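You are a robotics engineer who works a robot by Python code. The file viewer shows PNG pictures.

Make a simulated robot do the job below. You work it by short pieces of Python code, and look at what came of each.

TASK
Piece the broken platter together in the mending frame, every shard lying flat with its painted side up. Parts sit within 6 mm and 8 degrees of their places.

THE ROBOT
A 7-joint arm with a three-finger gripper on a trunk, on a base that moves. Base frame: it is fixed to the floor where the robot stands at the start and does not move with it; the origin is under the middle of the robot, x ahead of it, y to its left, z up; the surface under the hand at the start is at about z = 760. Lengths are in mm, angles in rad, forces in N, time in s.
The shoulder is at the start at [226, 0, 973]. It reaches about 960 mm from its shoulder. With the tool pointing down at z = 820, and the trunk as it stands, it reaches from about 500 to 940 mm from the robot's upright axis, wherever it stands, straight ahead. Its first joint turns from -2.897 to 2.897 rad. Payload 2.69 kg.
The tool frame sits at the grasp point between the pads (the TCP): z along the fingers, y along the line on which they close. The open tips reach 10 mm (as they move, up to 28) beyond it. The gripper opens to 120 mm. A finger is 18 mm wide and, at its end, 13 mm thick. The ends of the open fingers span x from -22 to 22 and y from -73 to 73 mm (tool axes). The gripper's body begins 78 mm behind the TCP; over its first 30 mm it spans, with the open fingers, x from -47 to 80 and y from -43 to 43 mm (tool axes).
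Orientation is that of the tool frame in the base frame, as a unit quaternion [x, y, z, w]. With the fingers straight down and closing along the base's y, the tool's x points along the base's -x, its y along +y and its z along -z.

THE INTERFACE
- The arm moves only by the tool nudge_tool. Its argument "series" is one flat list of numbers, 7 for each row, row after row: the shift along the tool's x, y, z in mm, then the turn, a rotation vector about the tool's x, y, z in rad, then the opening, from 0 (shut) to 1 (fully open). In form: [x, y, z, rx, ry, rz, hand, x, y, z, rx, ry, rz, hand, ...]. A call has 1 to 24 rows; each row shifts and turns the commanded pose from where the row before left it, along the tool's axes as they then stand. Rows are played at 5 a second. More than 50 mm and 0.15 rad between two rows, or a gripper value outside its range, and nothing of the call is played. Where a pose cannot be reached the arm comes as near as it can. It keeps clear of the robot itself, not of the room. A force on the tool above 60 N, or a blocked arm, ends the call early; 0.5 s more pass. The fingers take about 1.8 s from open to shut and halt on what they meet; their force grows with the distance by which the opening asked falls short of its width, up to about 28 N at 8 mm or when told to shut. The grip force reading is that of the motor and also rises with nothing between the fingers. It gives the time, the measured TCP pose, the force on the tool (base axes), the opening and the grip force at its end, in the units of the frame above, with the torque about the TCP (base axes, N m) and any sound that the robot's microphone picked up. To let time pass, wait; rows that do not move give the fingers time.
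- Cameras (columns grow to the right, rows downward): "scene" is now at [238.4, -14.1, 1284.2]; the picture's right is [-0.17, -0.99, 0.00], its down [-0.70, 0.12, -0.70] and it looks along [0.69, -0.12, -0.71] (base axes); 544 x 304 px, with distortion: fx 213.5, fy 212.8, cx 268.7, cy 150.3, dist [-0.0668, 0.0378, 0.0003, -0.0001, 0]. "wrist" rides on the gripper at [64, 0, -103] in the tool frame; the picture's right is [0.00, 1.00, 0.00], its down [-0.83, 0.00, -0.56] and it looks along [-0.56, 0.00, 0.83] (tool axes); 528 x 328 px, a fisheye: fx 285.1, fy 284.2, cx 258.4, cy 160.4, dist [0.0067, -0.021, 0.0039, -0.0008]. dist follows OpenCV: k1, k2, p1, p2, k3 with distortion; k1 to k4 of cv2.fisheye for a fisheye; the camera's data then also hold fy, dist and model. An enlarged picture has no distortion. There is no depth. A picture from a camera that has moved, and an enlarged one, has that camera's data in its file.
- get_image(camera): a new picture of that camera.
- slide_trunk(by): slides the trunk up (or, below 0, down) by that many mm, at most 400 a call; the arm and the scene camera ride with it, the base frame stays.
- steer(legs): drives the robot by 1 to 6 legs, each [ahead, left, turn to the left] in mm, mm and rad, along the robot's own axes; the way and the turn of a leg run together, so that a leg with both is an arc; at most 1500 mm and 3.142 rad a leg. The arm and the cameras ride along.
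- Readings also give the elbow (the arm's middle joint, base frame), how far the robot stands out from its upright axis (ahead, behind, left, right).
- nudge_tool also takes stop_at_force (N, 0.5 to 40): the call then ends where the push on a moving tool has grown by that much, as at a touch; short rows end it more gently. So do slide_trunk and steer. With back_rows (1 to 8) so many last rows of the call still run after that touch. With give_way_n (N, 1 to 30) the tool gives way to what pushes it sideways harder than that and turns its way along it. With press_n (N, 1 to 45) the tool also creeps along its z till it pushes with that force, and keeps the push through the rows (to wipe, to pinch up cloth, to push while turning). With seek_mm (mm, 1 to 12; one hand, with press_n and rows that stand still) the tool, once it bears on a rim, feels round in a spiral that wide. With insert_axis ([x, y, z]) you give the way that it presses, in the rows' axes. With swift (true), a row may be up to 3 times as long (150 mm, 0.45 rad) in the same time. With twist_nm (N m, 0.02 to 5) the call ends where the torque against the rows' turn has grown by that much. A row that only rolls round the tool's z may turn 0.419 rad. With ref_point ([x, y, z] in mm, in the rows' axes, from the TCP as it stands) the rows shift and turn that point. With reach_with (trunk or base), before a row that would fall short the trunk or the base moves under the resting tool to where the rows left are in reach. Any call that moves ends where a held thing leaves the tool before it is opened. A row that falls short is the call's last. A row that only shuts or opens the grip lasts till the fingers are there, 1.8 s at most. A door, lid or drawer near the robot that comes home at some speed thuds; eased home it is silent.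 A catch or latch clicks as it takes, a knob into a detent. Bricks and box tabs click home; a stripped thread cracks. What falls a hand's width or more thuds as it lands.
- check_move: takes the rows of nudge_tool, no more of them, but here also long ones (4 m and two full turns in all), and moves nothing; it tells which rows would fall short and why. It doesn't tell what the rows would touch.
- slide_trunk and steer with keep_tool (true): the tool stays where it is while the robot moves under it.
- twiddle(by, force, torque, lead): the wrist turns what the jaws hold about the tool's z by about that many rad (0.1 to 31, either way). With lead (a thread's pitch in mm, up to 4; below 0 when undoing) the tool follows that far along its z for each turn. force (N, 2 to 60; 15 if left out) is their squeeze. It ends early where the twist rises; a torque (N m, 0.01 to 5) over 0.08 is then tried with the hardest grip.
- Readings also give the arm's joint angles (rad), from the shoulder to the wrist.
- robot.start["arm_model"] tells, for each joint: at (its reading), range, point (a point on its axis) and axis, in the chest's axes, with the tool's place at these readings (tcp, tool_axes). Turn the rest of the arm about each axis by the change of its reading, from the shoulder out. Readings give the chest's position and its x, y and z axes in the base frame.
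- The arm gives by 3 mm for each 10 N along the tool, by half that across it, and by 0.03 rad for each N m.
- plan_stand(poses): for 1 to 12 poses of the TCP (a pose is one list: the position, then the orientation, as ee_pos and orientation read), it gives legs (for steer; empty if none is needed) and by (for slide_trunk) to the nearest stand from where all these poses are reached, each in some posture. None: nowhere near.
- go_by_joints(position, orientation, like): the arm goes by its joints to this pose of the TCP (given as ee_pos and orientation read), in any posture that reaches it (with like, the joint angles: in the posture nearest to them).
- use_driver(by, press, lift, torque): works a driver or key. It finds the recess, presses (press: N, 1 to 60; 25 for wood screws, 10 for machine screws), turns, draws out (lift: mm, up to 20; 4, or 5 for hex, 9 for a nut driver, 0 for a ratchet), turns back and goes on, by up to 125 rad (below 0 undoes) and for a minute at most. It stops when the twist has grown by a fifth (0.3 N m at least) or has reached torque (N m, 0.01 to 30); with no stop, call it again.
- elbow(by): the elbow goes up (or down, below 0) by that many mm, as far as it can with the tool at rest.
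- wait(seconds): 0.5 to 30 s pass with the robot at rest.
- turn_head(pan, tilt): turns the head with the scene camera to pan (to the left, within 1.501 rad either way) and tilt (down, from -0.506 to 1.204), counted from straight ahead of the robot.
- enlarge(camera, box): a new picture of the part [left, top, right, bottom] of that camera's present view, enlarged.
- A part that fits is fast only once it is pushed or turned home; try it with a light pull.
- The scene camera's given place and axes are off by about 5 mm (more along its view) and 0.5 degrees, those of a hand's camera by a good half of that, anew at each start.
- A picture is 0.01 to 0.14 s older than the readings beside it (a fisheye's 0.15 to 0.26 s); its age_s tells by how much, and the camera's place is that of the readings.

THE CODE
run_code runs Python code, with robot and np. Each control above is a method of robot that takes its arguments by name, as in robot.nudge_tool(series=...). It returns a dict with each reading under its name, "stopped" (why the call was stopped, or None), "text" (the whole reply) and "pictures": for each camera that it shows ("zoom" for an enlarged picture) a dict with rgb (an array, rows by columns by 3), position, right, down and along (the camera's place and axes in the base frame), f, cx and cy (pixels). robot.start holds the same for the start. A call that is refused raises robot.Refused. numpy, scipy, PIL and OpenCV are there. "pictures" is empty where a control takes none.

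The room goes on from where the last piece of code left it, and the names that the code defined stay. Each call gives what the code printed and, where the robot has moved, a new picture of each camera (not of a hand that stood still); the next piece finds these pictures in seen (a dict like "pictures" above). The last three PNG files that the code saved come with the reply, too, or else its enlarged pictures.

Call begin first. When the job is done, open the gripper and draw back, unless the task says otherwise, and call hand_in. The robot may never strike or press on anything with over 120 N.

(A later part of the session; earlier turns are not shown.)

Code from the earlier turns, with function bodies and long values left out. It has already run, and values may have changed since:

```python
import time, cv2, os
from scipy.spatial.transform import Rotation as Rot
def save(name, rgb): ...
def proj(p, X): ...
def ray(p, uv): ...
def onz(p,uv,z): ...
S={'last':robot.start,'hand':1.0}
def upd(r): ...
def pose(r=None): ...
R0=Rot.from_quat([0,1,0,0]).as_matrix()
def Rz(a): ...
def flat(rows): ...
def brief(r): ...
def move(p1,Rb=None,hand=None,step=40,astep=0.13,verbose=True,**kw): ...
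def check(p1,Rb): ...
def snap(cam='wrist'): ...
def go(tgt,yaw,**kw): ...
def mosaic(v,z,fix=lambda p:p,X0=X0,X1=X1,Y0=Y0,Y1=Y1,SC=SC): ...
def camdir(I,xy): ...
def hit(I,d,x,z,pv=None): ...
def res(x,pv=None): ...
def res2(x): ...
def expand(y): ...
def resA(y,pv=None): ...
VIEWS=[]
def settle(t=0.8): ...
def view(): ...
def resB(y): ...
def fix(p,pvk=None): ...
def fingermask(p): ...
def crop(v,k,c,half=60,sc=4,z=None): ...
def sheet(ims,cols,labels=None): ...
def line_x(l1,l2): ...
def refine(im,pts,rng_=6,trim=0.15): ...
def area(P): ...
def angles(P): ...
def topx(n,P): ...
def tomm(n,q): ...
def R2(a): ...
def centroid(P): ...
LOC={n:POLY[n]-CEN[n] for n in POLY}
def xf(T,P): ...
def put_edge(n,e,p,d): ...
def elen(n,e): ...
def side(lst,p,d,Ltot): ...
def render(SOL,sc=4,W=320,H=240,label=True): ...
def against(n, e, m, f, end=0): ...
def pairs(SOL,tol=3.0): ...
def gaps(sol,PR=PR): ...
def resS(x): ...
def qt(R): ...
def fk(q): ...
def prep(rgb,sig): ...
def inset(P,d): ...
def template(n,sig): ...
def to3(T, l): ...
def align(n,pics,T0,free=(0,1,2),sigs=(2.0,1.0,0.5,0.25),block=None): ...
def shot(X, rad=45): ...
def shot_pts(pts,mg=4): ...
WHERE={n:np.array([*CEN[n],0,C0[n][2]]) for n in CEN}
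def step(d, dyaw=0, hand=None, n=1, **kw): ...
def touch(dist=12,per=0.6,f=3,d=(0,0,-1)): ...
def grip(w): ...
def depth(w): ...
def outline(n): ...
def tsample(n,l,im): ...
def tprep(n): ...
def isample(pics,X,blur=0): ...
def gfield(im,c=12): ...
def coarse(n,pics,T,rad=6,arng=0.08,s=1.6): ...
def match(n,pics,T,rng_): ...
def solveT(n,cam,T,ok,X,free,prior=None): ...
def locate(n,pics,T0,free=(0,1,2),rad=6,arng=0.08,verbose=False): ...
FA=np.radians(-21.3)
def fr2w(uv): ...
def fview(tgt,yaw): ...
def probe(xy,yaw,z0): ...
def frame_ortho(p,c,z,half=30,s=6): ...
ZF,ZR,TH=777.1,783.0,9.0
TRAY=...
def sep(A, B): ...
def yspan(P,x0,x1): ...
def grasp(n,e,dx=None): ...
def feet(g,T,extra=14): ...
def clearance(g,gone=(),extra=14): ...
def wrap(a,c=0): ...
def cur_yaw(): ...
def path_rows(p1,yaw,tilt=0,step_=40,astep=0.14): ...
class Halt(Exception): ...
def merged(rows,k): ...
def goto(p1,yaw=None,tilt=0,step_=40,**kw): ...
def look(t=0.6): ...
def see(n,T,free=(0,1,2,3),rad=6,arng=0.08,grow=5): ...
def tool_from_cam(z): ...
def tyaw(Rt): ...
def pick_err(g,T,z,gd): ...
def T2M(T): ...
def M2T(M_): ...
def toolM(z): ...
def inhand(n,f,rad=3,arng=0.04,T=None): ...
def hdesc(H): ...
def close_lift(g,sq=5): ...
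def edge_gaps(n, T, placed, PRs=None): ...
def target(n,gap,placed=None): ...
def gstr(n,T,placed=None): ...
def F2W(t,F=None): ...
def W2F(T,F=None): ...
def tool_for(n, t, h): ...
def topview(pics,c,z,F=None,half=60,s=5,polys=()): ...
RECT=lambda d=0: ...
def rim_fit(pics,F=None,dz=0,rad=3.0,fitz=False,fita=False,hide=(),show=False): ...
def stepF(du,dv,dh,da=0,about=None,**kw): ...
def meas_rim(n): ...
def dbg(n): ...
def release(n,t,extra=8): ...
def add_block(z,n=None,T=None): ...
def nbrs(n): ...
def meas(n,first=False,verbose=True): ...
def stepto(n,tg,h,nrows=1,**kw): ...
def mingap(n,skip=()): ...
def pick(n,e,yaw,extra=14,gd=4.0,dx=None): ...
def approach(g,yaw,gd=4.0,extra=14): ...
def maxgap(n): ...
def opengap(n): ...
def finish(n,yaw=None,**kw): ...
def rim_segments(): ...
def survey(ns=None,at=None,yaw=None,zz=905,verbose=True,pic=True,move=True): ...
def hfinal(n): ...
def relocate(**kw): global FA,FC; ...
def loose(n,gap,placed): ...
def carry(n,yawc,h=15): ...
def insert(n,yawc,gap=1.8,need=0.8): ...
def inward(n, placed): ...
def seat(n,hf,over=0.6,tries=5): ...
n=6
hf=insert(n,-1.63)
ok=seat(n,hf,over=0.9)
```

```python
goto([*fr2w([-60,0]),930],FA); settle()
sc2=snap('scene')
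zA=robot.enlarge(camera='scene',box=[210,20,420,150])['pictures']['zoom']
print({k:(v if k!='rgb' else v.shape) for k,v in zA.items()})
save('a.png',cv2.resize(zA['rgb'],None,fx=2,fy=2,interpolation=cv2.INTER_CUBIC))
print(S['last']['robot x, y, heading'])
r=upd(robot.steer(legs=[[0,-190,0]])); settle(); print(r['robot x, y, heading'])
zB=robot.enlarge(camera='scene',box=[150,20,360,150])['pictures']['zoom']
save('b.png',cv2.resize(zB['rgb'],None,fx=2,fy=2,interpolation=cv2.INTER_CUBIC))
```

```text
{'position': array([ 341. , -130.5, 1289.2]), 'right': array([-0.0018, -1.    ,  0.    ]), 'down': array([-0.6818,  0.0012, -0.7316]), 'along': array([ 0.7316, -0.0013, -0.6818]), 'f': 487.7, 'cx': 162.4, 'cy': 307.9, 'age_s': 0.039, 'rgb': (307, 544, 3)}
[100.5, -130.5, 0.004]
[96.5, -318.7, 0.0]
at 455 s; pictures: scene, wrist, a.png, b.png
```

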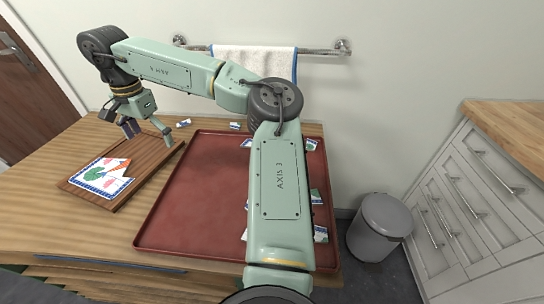

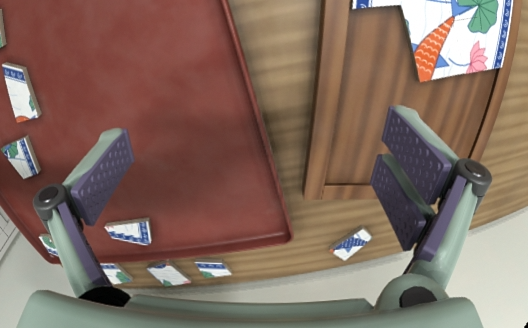

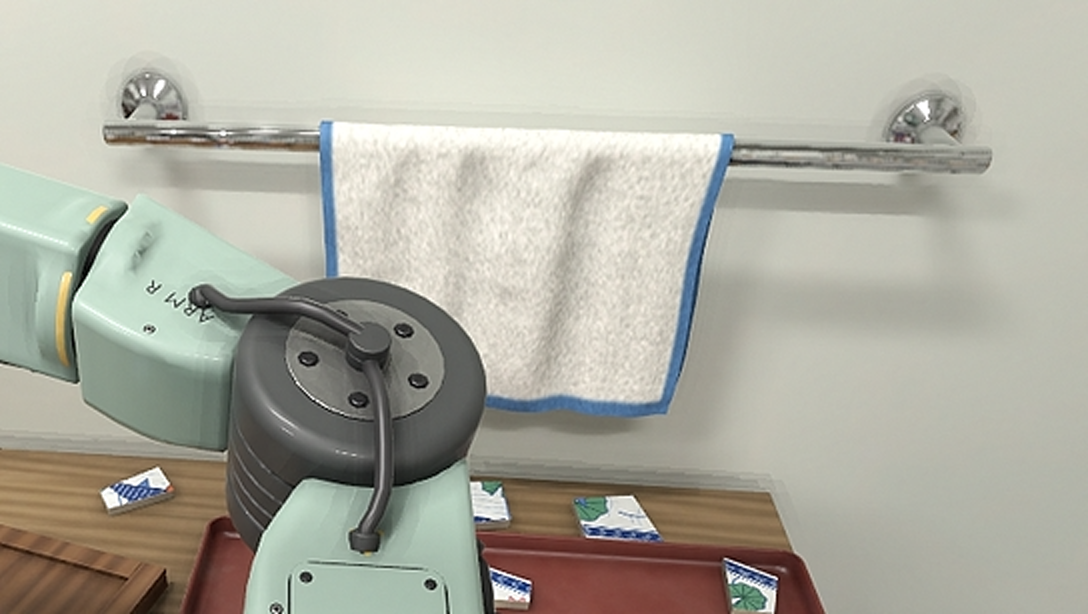

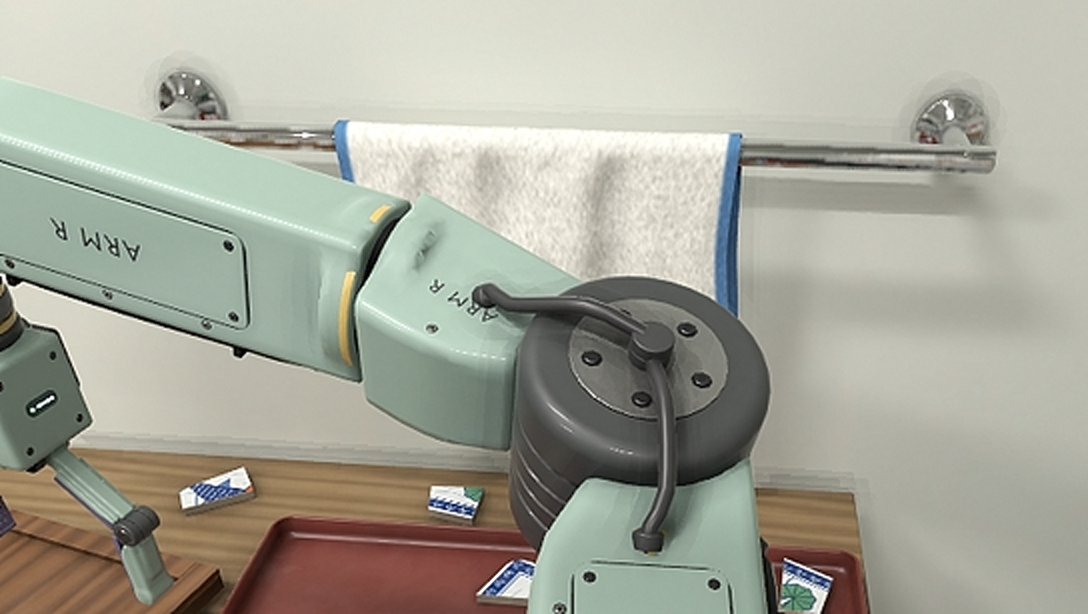

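```python
def tri(obs):
    A=np.zeros((3,3));b=np.zeros(3)
    for p,uv in obs:
        d=ray(p,uv)[0]; Pm=np.eye(3)-np.outer(d,d); A+=Pm; b+=Pm@p['position']
    X=np.linalg.solve(A,b); return np.round(X),[np.round(proj(p,X[None])[0]-uv,1) for p,uv in obs]
h=lambda u,v:(np.array([u,v])+.5)/2-.5
for name,a,b in [('towel TL',(321,122),(336,121)),('towel TR',(734,134),(742,133)),('rail R end',(991,158),(995,158)),('rosette L top',(152,70),(186,69)),('rosette R top',(929,91),(949,91)),('table BR',(770,491),(853,491)),('sh16',(159,467),(243,467))]:
    print(name,tri([(zA,h(*a)),(zB,h(*b))]))
P0=robot.start['pictures']['scene']
print('towel BR',tri([(zA,h(667,413)),(P0,(329,78))])); print('towel BL',tri([(VIEWS and P0,(264,79)),(sc2,(270,102))]))
print(onz(zA,[h(770,491),h(100,455)],760.5))
```

```text
towel TL (array([1079., -129., 1076.]), [array([-0. , -0.1]), array([-0. ,  0.1])])
towel TR (array([1053., -411., 1076.]), [array([-0. , -0.1]), array([-0. ,  0.1])])
rail R end (array([1030., -579., 1067.]), [array([-0.1,  0.1]), array([-0. , -0.1])])
rosette L top (array([1163.,   -1., 1089.]), [array([-0. , -0.1]), array([0. , 0.1])])
rosette R top (array([1105., -562., 1089.]), [array([-0.1,  0.1]), array([-0. , -0.1])])
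table BR (array([1089., -548.,  752.]), [array([-0., -0.]), array([-0.,  0.])])
sh16 (array([1112.,   25.,  764.]), [array([-0.,  0.]), array([-0., -0.])])
towel BR (array([1050., -417.,  858.]), [array([0.5, 0.8]), array([-0.2, -0.3])])
towel BL (array([1075., -137.,  862.]), [array([-0.1, -0.1]), array([0.1, 0.1])])
[[1077.0583 -541.8707  760.5   ]
 [1137.386    85.8417  760.5   ]]
at 455 s; pictures: none, as the robot has not moved
```

```python
TW=[]
for tgt in ([900,-200,960],[900,-340,960],[900,-270,870]):
    goto(tgt,-0.1,tilt=-0.75); f=look()
    pts=np.array([[1060,-110,850],[1035,-430,850],[1060,-110,930],[1035,-430,930.]])
    z=shot_pts(pts); TW.append((f,z)); print(S['last']['joint angles'],z['position'])
save('a.png',np.hstack([t[1]['rgb'] for t in TW]))
```

```text
[0.723, 1.89, -1.36, 1.95, -1.934, 1.489, -1.759] [ 780.066  -188.5413  990.903 ]
[1.059, 1.798, -1.288, 2.021, -1.916, 1.384, -2.005] [ 779.767  -325.4402  989.9035]
[0.89, 1.735, -1.48, 2.075, -2.11, 1.382, -1.78] [ 781.4496 -253.6469  899.7117]
at 461 s; pictures: scene, wrist, a.png
```

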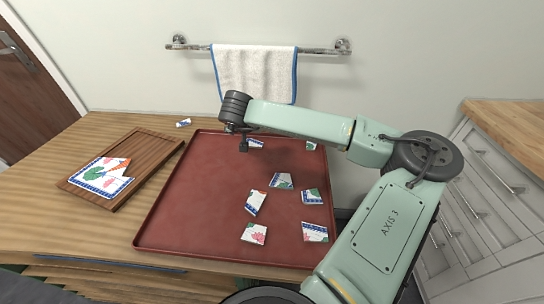

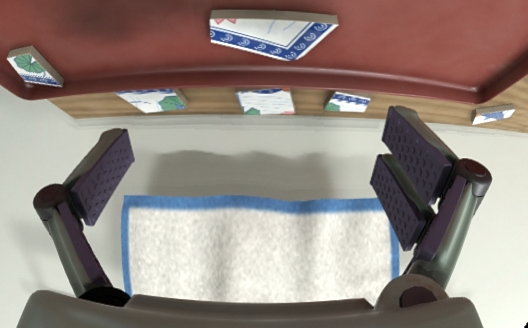

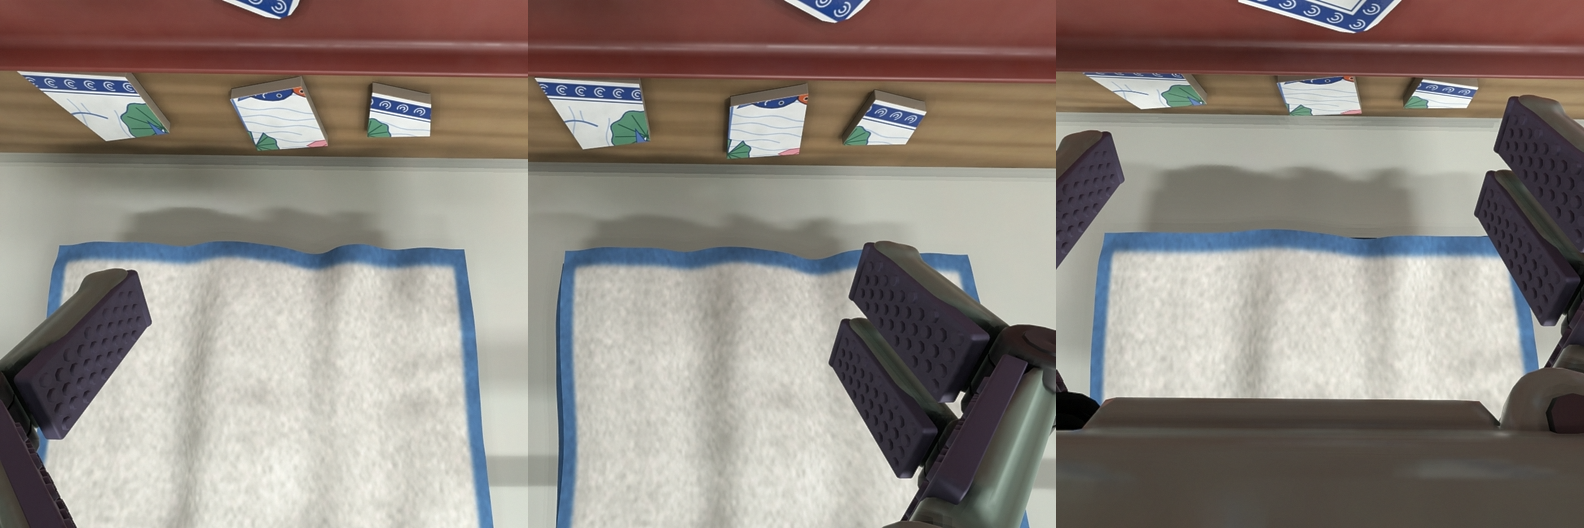

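```python
a,b,c=[t[1] for t in TW]
print('R corner',tri([(a,np.array([60,246.])),(b,np.array([565-528,251.])),(c,np.array([1105-1056,233.]))]))
print('L corner',tri([(a,np.array([464,250.])),(b,np.array([968-528,255.]))]))
def hem(p):
    im=p['rgb'].astype(int); bl=(im[...,2]-im[...,0]>45)&(im[...,2]-im[...,1]>15); bl[:215]=False; bl[300:]=False
    return np.array([(u,np.argmax(bl[:,u])) for u in range(528) if bl[:,u].any()],float)
ha,hc=hem(a),hem(c); rc=ray(c,hc)
for u,v in ha[5::20]:
    d=ray(a,[u,v])[0]; nrm=np.cross(d,c['position']-a['position']); k=np.argmin(np.abs(rc@nrm))
    print(tri([(a,np.array([u,v])),(c,hc[k])])[0],end=' ')
print()
for n in(17,18,19,16): print(n,np.round(xf(WHERE[n],LOC[n])).tolist())
```

```text
R corner (array([1041., -417.,  872.]), [array([ 0.7, -0.7]), array([0.8, 1.1]), array([-1.5, -0.2])])
L corner (array([1060., -141.,  875.]), [array([ 0. , -0.7]), array([-0.1,  0.7])])
[1030. -411.  893.] [1041. -408.  872.] [1038. -391.  873.] [1039. -378.  872.] [1040. -364.  872.] [1044. -352.  872.] [1050. -341.  871.] [1053. -328.  870.] [1049. -312.  869.] [1050. -298.  869.] [1055. -286.  869.] [1058. -272.  870.] [1063. -259.  871.] [1067. -245.  873.] [1059. -229.  874.] [1053. -215.  872.] [1059. -202.  872.] [1065. -188.  872.] [1064. -174.  872.] [1065. -160.  871.] [1082. -147.  868.] 
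17 [[1084.0, -155.0], [1081.0, -205.0], [1034.0, -198.0], [1049.0, -158.0]]
18 [[1090.0, -237.0], [1091.0, -296.0], [1033.0, -298.0], [1025.0, -246.0]]
19 [[1064.0, -359.0], [1070.0, -415.0], [997.0, -427.0], [1008.0, -360.0]]
16 [[1115.0, 28.0], [1078.0, 9.0], [1048.0, 65.0], [1076.0, 77.0]]
at 461 s; pictures: none, as the robot has not moved
```

```python
goto([860,-300,900],-0.2); 
n=15; g=pick(15,3,-0.16,extra=9,gd=3.4,dx=-8)
```

```text
hover [ 934.24 -480.91    0.    774.45] 0.99 [ -2.1  -2.  -23.7] 0.003
low 0.99 [ 0.1 -1.1 -6. ] 0.003
down 0.99 [0.2 1.5 0.9] 0.003
down 0.99 [-0.5  0.  -0.1] 0.003
pos [925.0, -480.8, 799.5] F [0.5, -0.2, 0.6] w 37.2 gf 13.0 stop None
closed {'inl': 0.97, 'n': 966, 'cs': 0.75, 'vis': 1.0, 'rms': 0.066} in hand xyz [-7.8  1.7 24.6] depth 3.3 tilt [-0.008 -0.007] yaw 0.183 w 37.2 gf 13.0
lifted {'inl': 0.97, 'n': 960, 'cs': 0.72, 'vis': 1.0, 'rms': 0.067} in hand xyz [-7.8  1.6 24.6] depth 3.3 tilt [-0.008 -0.007] yaw 0.183 w 37.2 gf 13.4 [0.5, -0.1, 0.4]
at 475 s; pictures: scene, wrist, 1165_zoom.png, 1169_zoom.png, 1174_zoom.png
```

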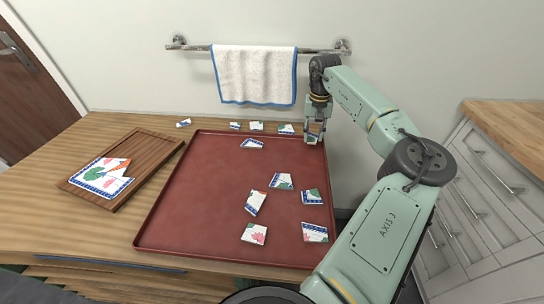

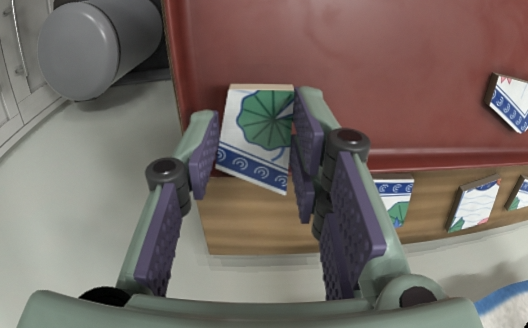

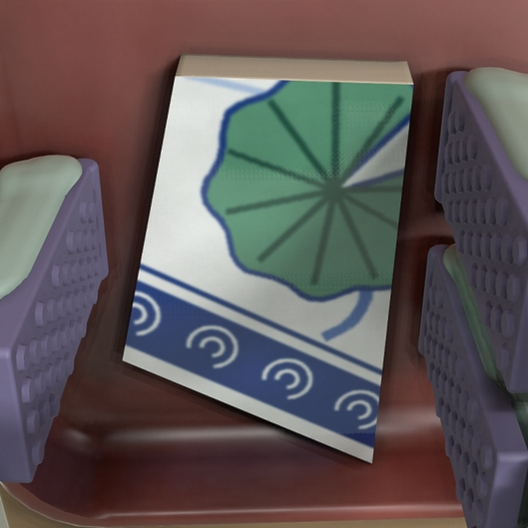

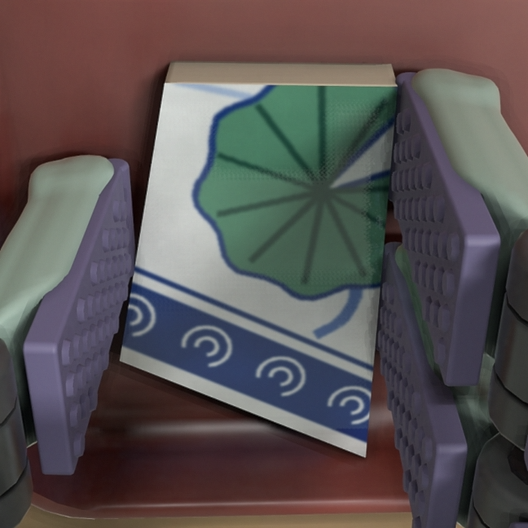

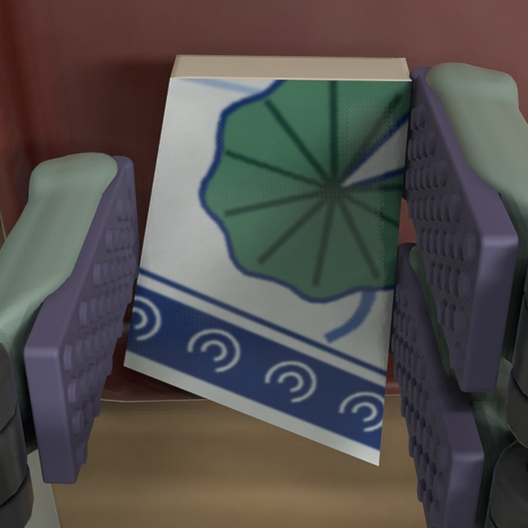

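```python
S['rad']=6
hf=insert(n,-1.48); ok=seat(n,hf,over=0.8); print(ok)
if ok: finish(n,yaw=FA,at=fr2w([-80,-10]))
S['rad']=4.5
```

```text
h 13.6 13:[3.3 3.3] 2:[3.9 3.0] bottom:[0.6 0.7] da 0.003 | seen {0: 762, 13: 1082, 2: 539, 6: 693} rim (0, 8, [-1.8, -0.4]) F [0.4, 0.2, -1.5] dep 3.3 tilt 0.010
h 12.2 13:[3.2 3.2] 2:[2.4 1.5] bottom:[2.2 2.3] da 0.003 | seen {0: 785, 13: 1074, 2: 540, 6: 694} rim (0, 7, [-1.8, -0.6]) F [0.2, 0.0, 0.5] dep 3.3 tilt 0.008
hf 4.1
h 4.6 13:[3.0 3.1] 2:[1.5 0.6] bottom:[3.0 3.1] da 0.002 | seen {0: 762, 13: 1013, 2: 502, 6: 694} rim (0, 5, [-1.8, -0.6]) F [-0.7, 0.3, -1.0] dep 3.3 tilt 0.010
h 3.5 13:[-0.1 -0.0] 2:[0.2 -0.6] bottom:[3.1 3.1] da 0.004 | seen {0: 868, 13: 958, 2: 474, 6: 677} rim (0, 4, [-1.8, -0.4]) F [0.9, -3.1, -0.5] dep 3.3 tilt 0.008
True
released: 0 []
rim {'n': 117, 'nu': 55, 'nv': 62, 'sc': 0.73, 'x': array([-0.15  ,  0.05  ,  0.0004,  0.3   ])} dz -0.3 [842.218 167.779  -0.371]
1 ok [ 0.   0.9 -0.2] z -0.1 top:[-0.3 -0.2] left:[0.6 0.8] 0.99
10 ok [ 0.   1.3 -0. ] z 0.3 1:[0.1 0.3] left:[0.6 0.6] 0.93
5 ok [-0.8  1.  -0.3] z -0.3 1:[-0.1 -0.2] top:[-0.3 -0.1] 0.96
12 ok [-0.7  1.3 -0.4] z -0.1 1:[-0.3 -0.2] 10:[0.3 -0.3] 0.94
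9 ok [-1.   1.7 -0.6] z -0.4 5:[-0.0 -0.1] 12:[0.3 0.4] 0.87
0 ok [-0.   0.8 -0. ] z 0.4 10:[1.1 0.9] bottom:[1.5 1.6] left:[0.5 0.6] 0.96
13 ok [-0.6  1.2 -0. ] z 0.1 0:[-0.0 -0.0] 10:[0.0 0.2] 12:[0.7 0.7] bottom:[1.9 1.9] 0.93
2 ok [-1.3  1.5  0.3] z 0.2 13:[-0.2 -0.2] 12:[-0.0 -0.1] 9:[0.9 0.7] 0.87
6 ok [-1.7  1.2  0.4] z 0.0 2:[-0.1 0.0] 9:[0.9 0.0] 0.94
15 ok [-1.2  2.   0.3] z -0.0 13:[0.0 0.2] 2:[0.4 -0.4] bottom:[2.8 2.7] 0.98
at 491 s; pictures: scene, wrist, top.png
```

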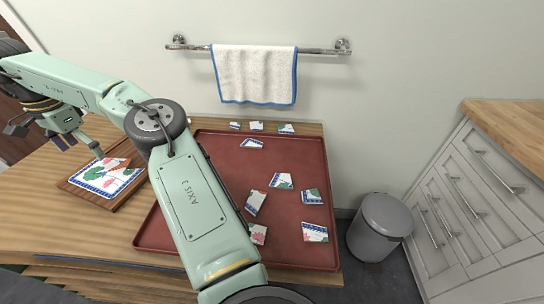

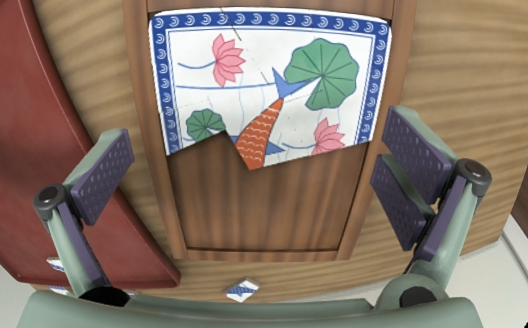

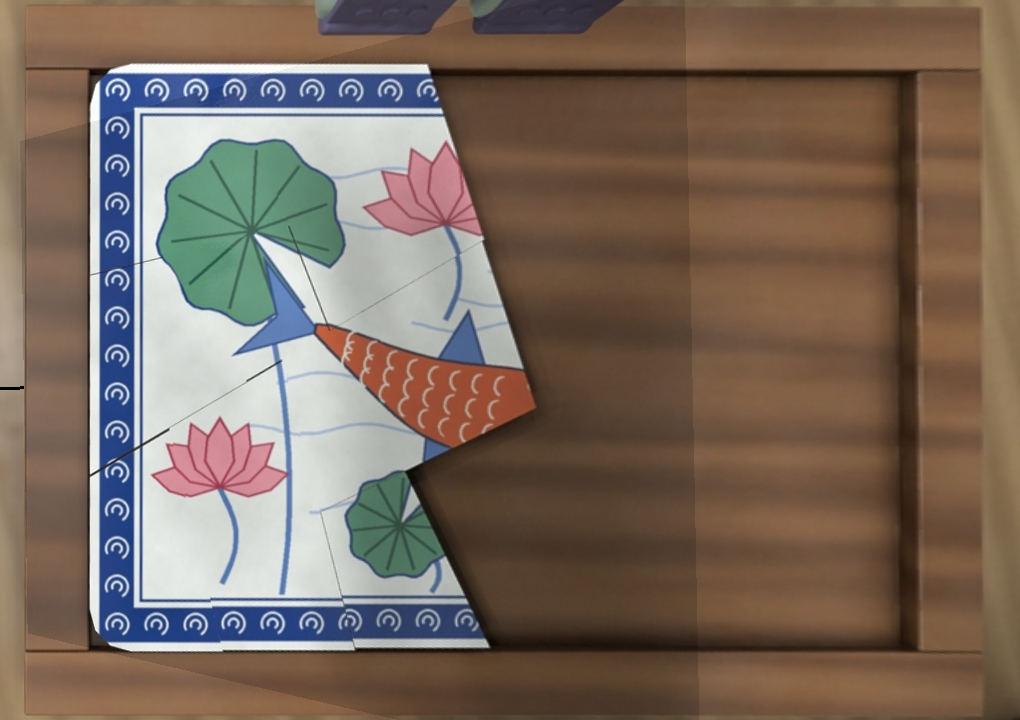

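```python
n=7; g=pick(7,1,-3.53,gd=3.5); hf=insert(n,-1.62); ok=seat(n,hf,over=0.8); print(ok)
if ok: finish(n,yaw=FA,at=fr2w([-75,-10]))
```

```text
hover [ 685.13 -282.6    -0.    775.48] 1.0 [  0.   -0.9 -22. ] -0.006
low 0.99 [ 0.4  0.4 -8.6] 0.003
down 0.98 [ 1.3 -0.2  0.9] 0.003
down 0.98 [ 0.4 -0.1 -0.2] -0.006
pos [687.7, -282.7, 798.4] F [-0.1, 0.2, -0.2] w 45.3 gf 13.8 stop None
closed {'inl': 0.97, 'n': 857, 'cs': 0.86, 'vis': 1.0, 'rms': 0.048} in hand xyz [ 0.3  1.6 24.2] depth 3.3 tilt [-0.002  0.   ] yaw -2.756 w 45.3 gf 13.8
lifted {'inl': 0.97, 'n': 858, 'cs': 0.82, 'vis': 1.0, 'rms': 0.046} in hand xyz [ 0.3  1.6 24.3] depth 3.3 tilt [-0.002  0.   ] yaw -2.756 w 45.3 gf 13.9 [0.0, -0.2, -1.1]
h 16.2 15:[4.2 5.0] 2:[2.0 2.2] 6:[1.8 2.1] bottom:[3.3 3.0] da 0.002 | seen {13: 823, 2: 319, 6: 627, 15: 500} rim (0, 6, [-1.8, -0.3]) F [0.5, 0.1, -0.6] dep 3.3 tilt 0.004
h 11.7 15:[1.7 2.4] 2:[2.6 2.7] 6:[2.3 2.7] bottom:[1.6 1.3] da 0.003 | seen {13: 879, 2: 319, 6: 623, 15: 451} rim (0, 4, [-1.8, -0.3]) F [0.5, -0.2, -0.6] dep 3.3 tilt 0.003
hf 4.1
h 4.0 15:[1.8 2.5] 2:[1.4 1.6] 6:[1.2 1.6] bottom:[2.8 2.4] da 0.003 | seen {13: 856, 2: 319, 6: 622, 15: 432} rim (0, 4, [-1.8, -0.3]) F [-0.8, -0.5, -0.9] dep 3.3 tilt 0.003
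h 4.3 15:[-0.6 0.6] 2:[0.3 0.4] 6:[0.1 0.4] bottom:[2.6 2.4] da 0.001 | seen {13: 992, 2: 330, 6: 621, 15: 355} rim (0, 7, [-1.8, -0.3]) F [1.0, -0.7, -0.6] dep 3.3 tilt 0.005
True
released: 0 []
rim {'n': 117, 'nu': 55, 'nv': 62, 'sc': 0.7, 'x': array([0.    , 0.35  , 0.0004, 0.4   ])} dz -1.0 [842.524 170.489  -0.371]
1 ok [ 0.1  0.7 -0.3] z 0.4 top:[-0.1 -0.0] left:[0.6 0.8] 0.99
10 ok [ 0.   0.9 -0. ] z 0.3 1:[0.2 0.4] left:[0.6 0.7] 0.93
5 ok [-0.7  0.9 -0.3] z 0.2 1:[-0.0 -0.0] top:[-0.2 0.1] 0.96
12 ok [-0.6  1.  -0.4] z 0.0 1:[-0.2 -0.1] 10:[0.3 -0.3] 0.94
9 ok [-0.8  1.4 -0.6] z 0.1 5:[0.0 -0.0] 12:[0.4 0.5] 0.87
0 ok [-0.   0.6 -0. ] z -0.2 10:[1.0 0.8] bottom:[1.3 1.4] left:[0.5 0.6] 0.96
13 ok [-0.7  1.   0. ] z -0.4 0:[-0.1 -0.1] 10:[-0.1 0.0] 12:[0.5 0.5] bottom:[1.7 1.7] 0.92
2 ok [-1.3  1.1  0.2] z -0.1 13:[-0.1 -0.1] 12:[-0.0 -0.1] 9:[0.9 0.7] 0.86
6 ok [-1.7  1.   0.4] z 0.1 2:[-0.0 0.1] 9:[0.8 -0.1] 0.94
15 ok [-1.6  1.6  0.2] z -0.7 13:[-0.3 -0.1] 2:[0.3 -0.5] bottom:[2.4 2.4] 0.95
7 ok [-1.9  1.6 -0.1] z -0.5 15:[-0.3 0.6] 2:[-0.2 -0.1] 6:[-0.2 0.0] bottom:[2.3 2.2] 0.98
at 522 s; pictures: scene, wrist, top.png
```

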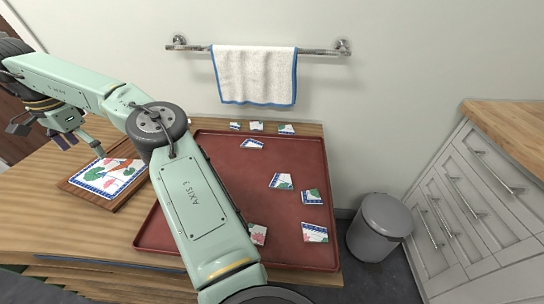

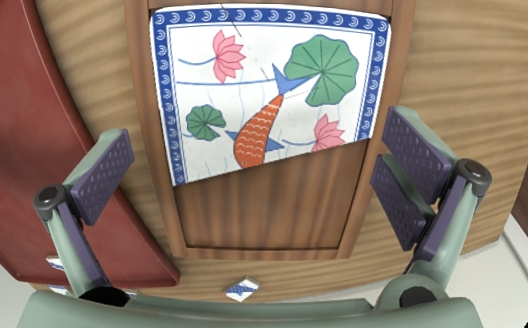

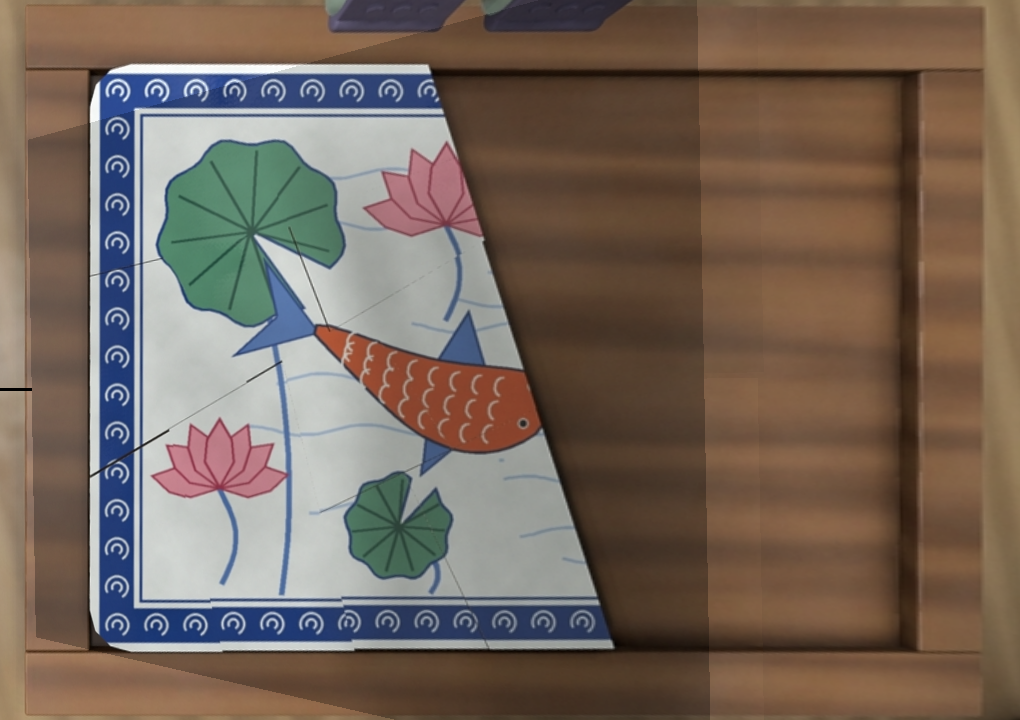

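```python
ZTAB=760.8
HEM=np.array([[-430,1036],[-391,1038],[-364,1040],[-341,1049],[-312,1049],[-272,1056],[-245,1062],[-229,1057],[-215,1052],[-188,1062],[-141,1060],[-120,1061]],float)
def Rlean(yaw,phi,roll): return Rz(yaw)@Rot.from_rotvec([roll,0,0]).as_matrix()@R0@Rot.from_rotvec([0,-phi,0]).as_matrix()
def lean_plan(n,e,phi,roll,back,dyaw=0,T=None,low=0.8,extra=12):
    T=WHERE[n] if T is None else T
    g=grasp(n,e,-back); yaw=wrap(T[2]+g['yaw'])+dyaw; R=Rlean(yaw,phi,roll); w=g['w']; d=depth(w-1)
    cor=np.array([[22,w/2,d],[22,w/2+8,d],[9,-w/2,d],[9,-w/2-8,d]])@R.T
    ztab=T[3]-TH; z=ztab+low-cor[:,2].min()
    c=xf(T,g['c']); p=np.r_[c-(R@[8,0,d])[:2],z]
    body=np.array([[-47,y,zz] for y in np.linspace(-43,43,9) for zz in(-78,-108)])@R.T+p
    ct=(np.interp(body[:,1],HEM[:,0],HEM[:,1])-body[:,0]).min()
    wo=w+extra; do=depth(wo)
    pts=np.array([[x,y,do-s] for x,y in((24,wo/2),(24,wo/2+14),(11,-wo/2),(11,-wo/2-14)) for s in np.arange(0,45,2.)])@R.T+p
    pts=pts[pts[:,2]<785]; cy=min(-cv2.pointPolygonTest(TRAY.astype(np.float32),(float(a),float(b)),True) for a,b,_ in pts)
    return dict(g=g,R=R,p=p,yaw=yaw,towel=ct,tray=cy,dep=(ztab+TH-z-cor[[0,2],2]),zbody=body[:,2].min())
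for n,backs in((19,(0,6,12)),(18,(8,14,20)),(17,(0,6,10))):
  for phi in(0.45,0.55):
    for back in backs:
        L=lean_plan(n,3,phi,0.04,back,-0.06); print(n,phi,back,'towel %.0f tray %.0f'%(L['towel'],L['tray']),np.round(L['dep'],1),np.round(L['p']),round(L['zbody']),'on %.0f w %.0f'%(L['g']['on'],L['g']['w']))
```

```text
19 0.45 0 towel -0 tray 17 [8.2 5.1] [1030. -392.  793.] 882 on 27 w 63
19 0.45 6 towel 6 tray 11 [8.2 5.1] [1024. -392.  793.] 882 on 22 w 64
19 0.45 12 towel 12 tray 5 [8.2 5.1] [1018. -393.  793.] 882 on 16 w 65
19 0.55 0 towel 12 tray 15 [8.2 3.9] [1027. -391.  794.] 883 on 27 w 63
19 0.55 6 towel 18 tray 9 [8.2 4. ] [1021. -392.  794.] 883 on 22 w 64
19 0.55 12 towel 23 tray 3 [8.2 4. ] [1015. -392.  794.] 883 on 16 w 65
18 0.45 8 towel -11 tray 19 [8.2 4.8] [1048. -272.  794.] 883 on 14 w 56
18 0.45 14 towel -5 tray 13 [8.2 4.8] [1042. -272.  794.] 883 on 8 w 55
18 0.45 20 towel 1 tray 7 [8.2 4.7] [1036. -273.  794.] 883 on 2 w 55
18 0.55 8 towel 1 tray 17 [8.2 3.7] [1045. -272.  795.] 884 on 14 w 56
18 0.55 14 towel 7 tray 11 [8.2 3.6] [1039. -272.  795.] 884 on 8 w 55
18 0.55 20 towel 13 tray 5 [8.2 3.6] [1033. -273.  795.] 884 on 2 w 55
17 0.45 0 towel -14 tray 24 [8.2 4.4] [1058. -182.  795.] 884 on 8 w 47
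17 0.45 6 towel -8 tray 18 [8.2 4.4] [1052. -182.  795.] 884 on 14 w 46
17 0.45 10 towel -4 tray 14 [8.2 4.4] [1048. -181.  795.] 884 on 10 w 45
17 0.55 0 towel -2 tray 22 [8.2 3.3] [1055. -182.  795.] 885 on 8 w 47
17 0.55 6 towel 4 tray 16 [8.2 3.3] [1049. -182.  796.] 885 on 14 w 46
17 0.55 10 towel 8 tray 12 [8.2 3.2] [1045. -181.  796.] 885 on 10 w 45
at 522 s; pictures: none, as the robot has not moved
```

```python
def gomove(p,R,**kw):
    c=check(p,R)
    if 'every row' not in c: raise Halt(c)
    r=move(p,R,verbose=False,**kw)
    if r['stopped']: raise Halt(r['text'])
    cur_yaw(); return r
def lean_err(n,args,rad=5):
    look(); T,q,z=see(n,WHERE[n],rad=rad,arng=0.04); L=lean_plan(n,*args,T=T); p,Rt=tool_from_cam(z)
    d=L['p']-p; rv=Rot.from_matrix(L['R']@Rt.T).as_rotvec()
    print(np.round(T[:4],2),q,'d',np.round(d,1),'rot',np.round(rv,3),S['last']['force']); S['T']=T
    if q['inl']<0.25: raise Halt('poor view')
    return d,L
def lean_approach(n,args):
    L=lean_plan(n,*args); print('towel %.0f tray %.0f'%(L['towel'],L['tray']),L['dep'])
    S['hand']=(L['g']['w']+12)/120; p=pose()[0]
    goto([min(p[0],850),p[1],900]); goto([850,L['p'][1],900],L['yaw'])
    gomove(L['p']+[-110,0,50],L['R']); gomove(L['p']+[-25,0,38],L['R'],step=20)
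    d,L=lean_err(n,args)
    step(d+[-2,0,14],n=4,stop_at_force=4); d,L=lean_err(n,args,3)
    return d,L
n=19; args=(3,0.55,0.05,3,-0.06); d,L=lean_approach(n,args)
```

```text
towel 15 tray 12 [8.2    4.5744]
[1032.24 -393.27    0.    770.44] {'inl': 0.99, 'n': 1361, 'cs': 0.85, 'vis': 1.0, 'rms': 0.067} d [ 23.7  -1.4 -37.1] rot [-0.    -0.001  0.004] [0.8, 0.4, -0.6]
[1034.03 -394.08    0.    769.69] {'inl': 0.98, 'n': 1350, 'cs': 0.75, 'vis': 1.0, 'rms': 0.072} d [  1.2   0.2 -14.7] rot [-0.001 -0.002  0.004] [-0.1, 0.3, 0.0]
at 532 s; pictures: scene, wrist, 1290_zoom.png, 1294_zoom.png
```

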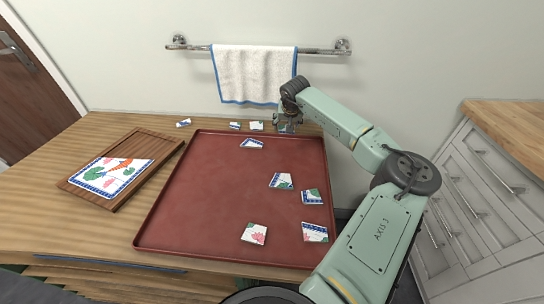

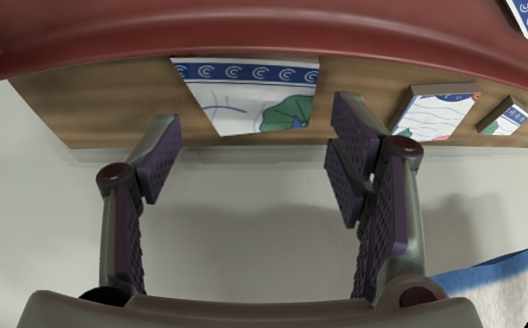

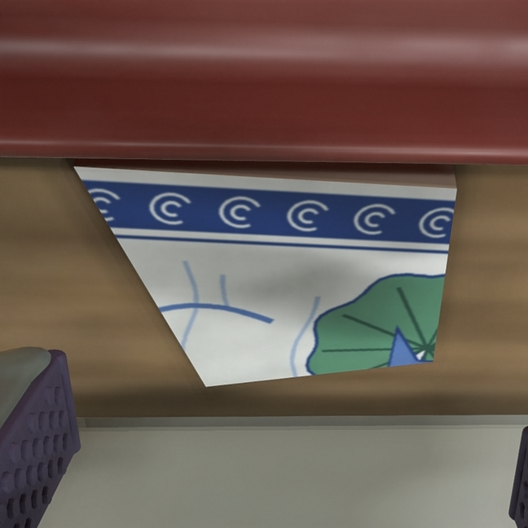

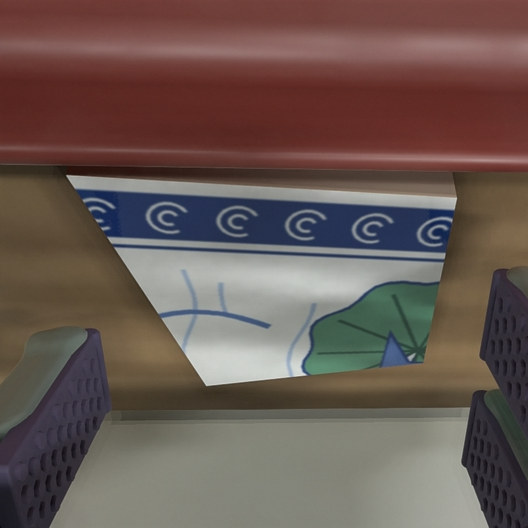

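```python
def lean_grab(n,args,d):
    r=step(d,n=10,stop_at_force=4); print(r['stopped']); d,L=lean_err(n,args,3)
    for it in range(3):
        if abs(d[2])<0.6 and abs(d[1])<1.8 and abs(d[0])<2.5: break
        step(d,stop_at_force=4); d,L=lean_err(n,args,3)
    g=L['g']; grip(g['w']-7); f=look(0.8); print(brief(S['last']))
    T,q,z,H=inhand(n,f,5,0.14,S['T']); print('closed',q,np.round(T,3)); S['H']=H
    step([0,0,6],n=3); f=look(); T,q,z,H=inhand(n,f,4,0.04); print('up 6',q,np.round(T,3),brief(S['last'])); S['H']=H; S['g']=g
    return T
T=lean_grab(n,args,d)
```

```text
None
[1031.37 -393.38    0.    770.18] {'inl': 0.96, 'n': 1322, 'cs': 0.76, 'vis': 1.0, 'rms': 0.084} d [ 2.   0.  -0.6] rot [ 0.001 -0.002  0.006] [0.1, -0.3, 0.8]
pos [1021.3, -395.0, 793.2] F [0.2, 0.0, 0.5] w 63.0 gf 16.3 stop None
closed {'inl': 0.96, 'n': 1324, 'cs': 0.76, 'vis': 1.0, 'rms': 0.067} [1031.322 -393.315   -0.     770.245   -0.005    0.001]
up 6 {'inl': 0.96, 'n': 1328, 'cs': 0.77, 'vis': 1.0, 'rms': 0.066} [1033.146 -394.46     0.     774.957   -0.004    0.004] pos [1021.0, -393.7, 799.0] F [-0.6, 0.3, -0.4] w 63.0 gf 16.9 stop None
at 539 s; pictures: scene, wrist, 1299_zoom.png, 1303_zoom.png, 1307_zoom.png
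```

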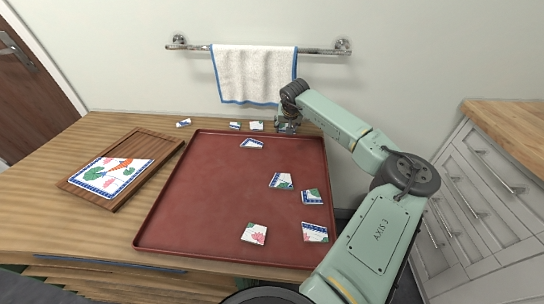

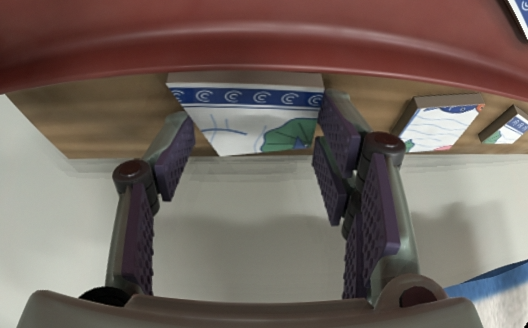

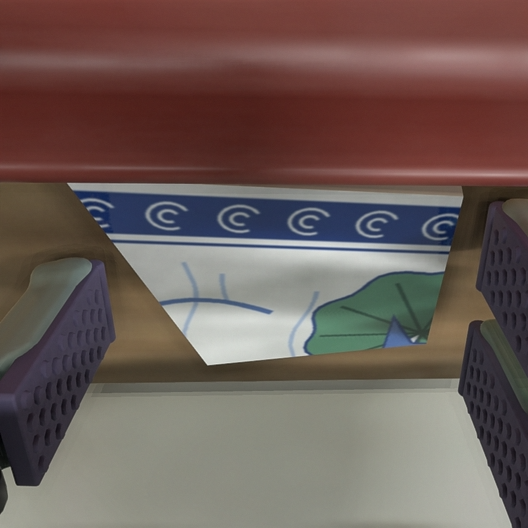

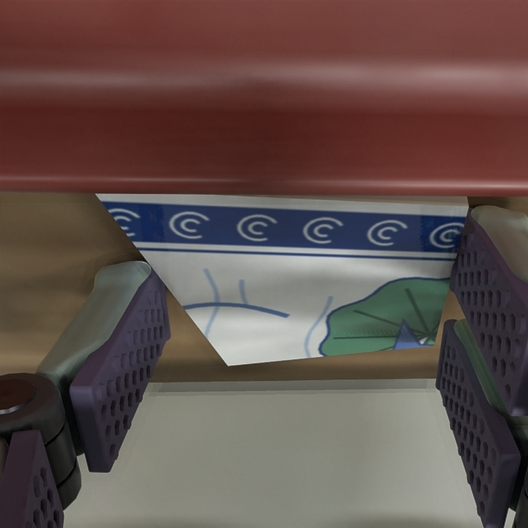

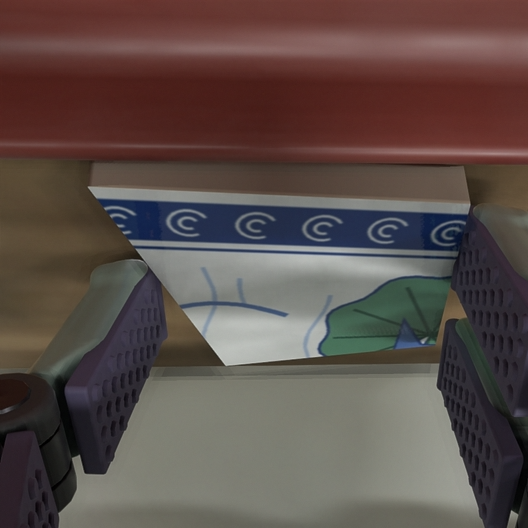

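```python
def lean_stage(n,xy):
    r=step([0,0,28],n=4,stop_at_force=4); assert not r['stopped'],r['text']
    step([-110,0,8],n=5); f=look(); T,q,z,H=inhand(n,f); print('out',q['inl'],np.round(T,3)); S['H']=H
    if q['inl']<0.3: raise Halt('poor view')
    p,R=pose(); R=Rot.from_rotvec([-T[4],-T[5],0]).as_matrix()@R if np.hypot(*T[4:6])<0.12 else R
    want=np.r_[xy,774.9]; p1=want-R@H[:3,3]
    gomove(p1+[0,0,35],R,step=35); gomove(p1+[0,0,5],R,step=12)
    f=look(); T,q,z,H=inhand(n,f); print('over',q['inl'],np.round(T,3))
    r=touch(dist=9,per=0.5,f=2.5); print(brief(r)[:90])
    if not r['stopped']: raise Halt('no touch')
    grip(S['last']['gripper_width']+12); settle(0.5); step([0,0,15],n=3); step([0,0,15])
    look(); T,q,z=see(n,np.r_[T[:3],774.9],rad=6); print('staged',np.round(T[:4],2),q)
    WHERE[n]=np.r_[T[:3],774.9]; step([0,0,40])
lean_stage(19,[900,-125])
```

```text
out 0.92 [ 923.651 -392.846   -0.002  810.874   -0.004    0.002]
over 0.95 [ 898.433 -126.062   -0.003  779.934    0.003   -0.004]
pos [884.8, -126.9, 798.1] F [0.1, -0.5, -0.7] w 63.0 gf 16.3 stop stopped in row 13: the 
staged [ 896.38 -126.57   -0.    775.42] {'inl': 0.97, 'n': 1336, 'cs': 0.8, 'vis': 1.0, 'rms': 0.08}
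at 553 s; pictures: scene, wrist, 1313_zoom.png, 1320_zoom.png, 1328_zoom.png
```

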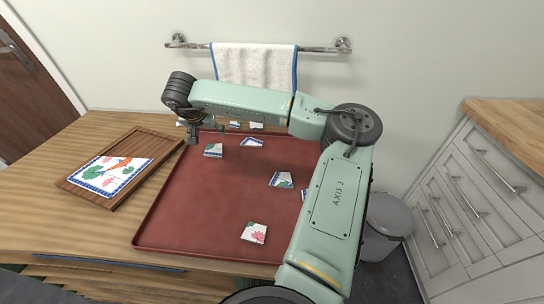

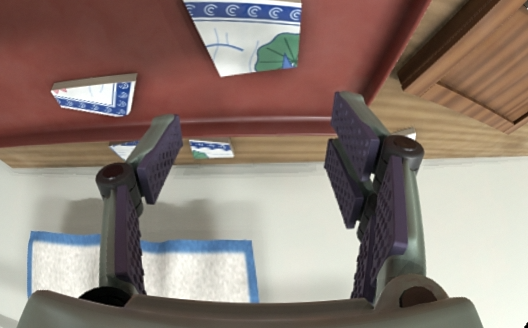

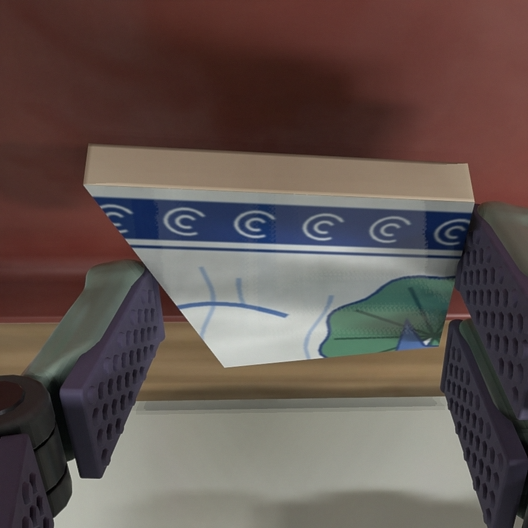

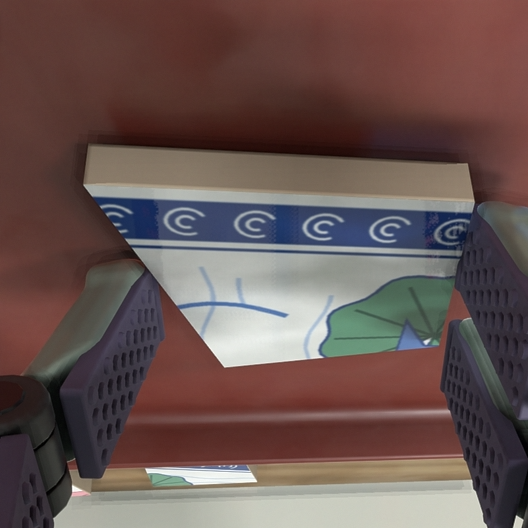

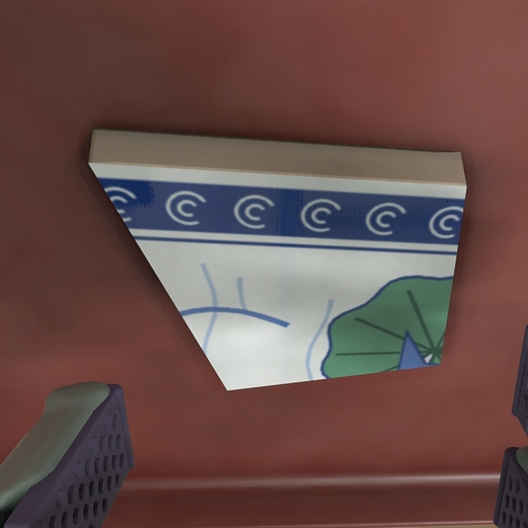

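```python
n=18; args=(3,0.63,0.065,10,-0.08); d,L=lean_approach(n,args)
T=lean_grab(n,args,d)
```

```text
towel 13 tray 15 [8.2    4.1871]
[1059.66 -272.74    0.01  770.04] {'inl': 0.98, 'n': 1136, 'cs': 0.83, 'vis': 1.0, 'rms': 0.081} d [ 25.3  -3.5 -39.1] rot [-0.001  0.     0.004] [-0.4, -0.1, -0.5]
[1059.49 -272.01    0.    768.96] {'inl': 0.96, 'n': 1117, 'cs': 0.69, 'vis': 1.0, 'rms': 0.074} d [  2.9  -0.4 -15.5] rot [-0.003 -0.001  0.002] [0.7, 1.1, 0.0]
None
[1059.56 -272.02    0.    768.97] {'inl': 0.94, 'n': 1091, 'cs': 0.59, 'vis': 1.0, 'rms': 0.093} d [-0.2  0.5  0.1] rot [-0.002  0.     0.005] [1.2, -0.6, 0.3]
pos [1040.7, -275.8, 792.8] F [0.5, -0.1, 3.2] w 54.2 gf 16.0 stop None
closed {'inl': 0.94, 'n': 1088, 'cs': 0.72, 'vis': 1.0, 'rms': 0.072} [1059.81  -272.68     0.001  768.952   -0.005   -0.001]
up 6 {'inl': 0.91, 'n': 1062, 'cs': 0.7, 'vis': 1.0, 'rms': 0.068} [1061.523 -270.616    0.002  773.762   -0.006    0.002] pos [1041.7, -275.1, 797.4] F [0.0, -0.6, -0.7] w 54.2 gf 16.0 stop None
at 569 s; pictures: scene, wrist, 1349_zoom.png, 1353_zoom.png, 1357_zoom.png
```

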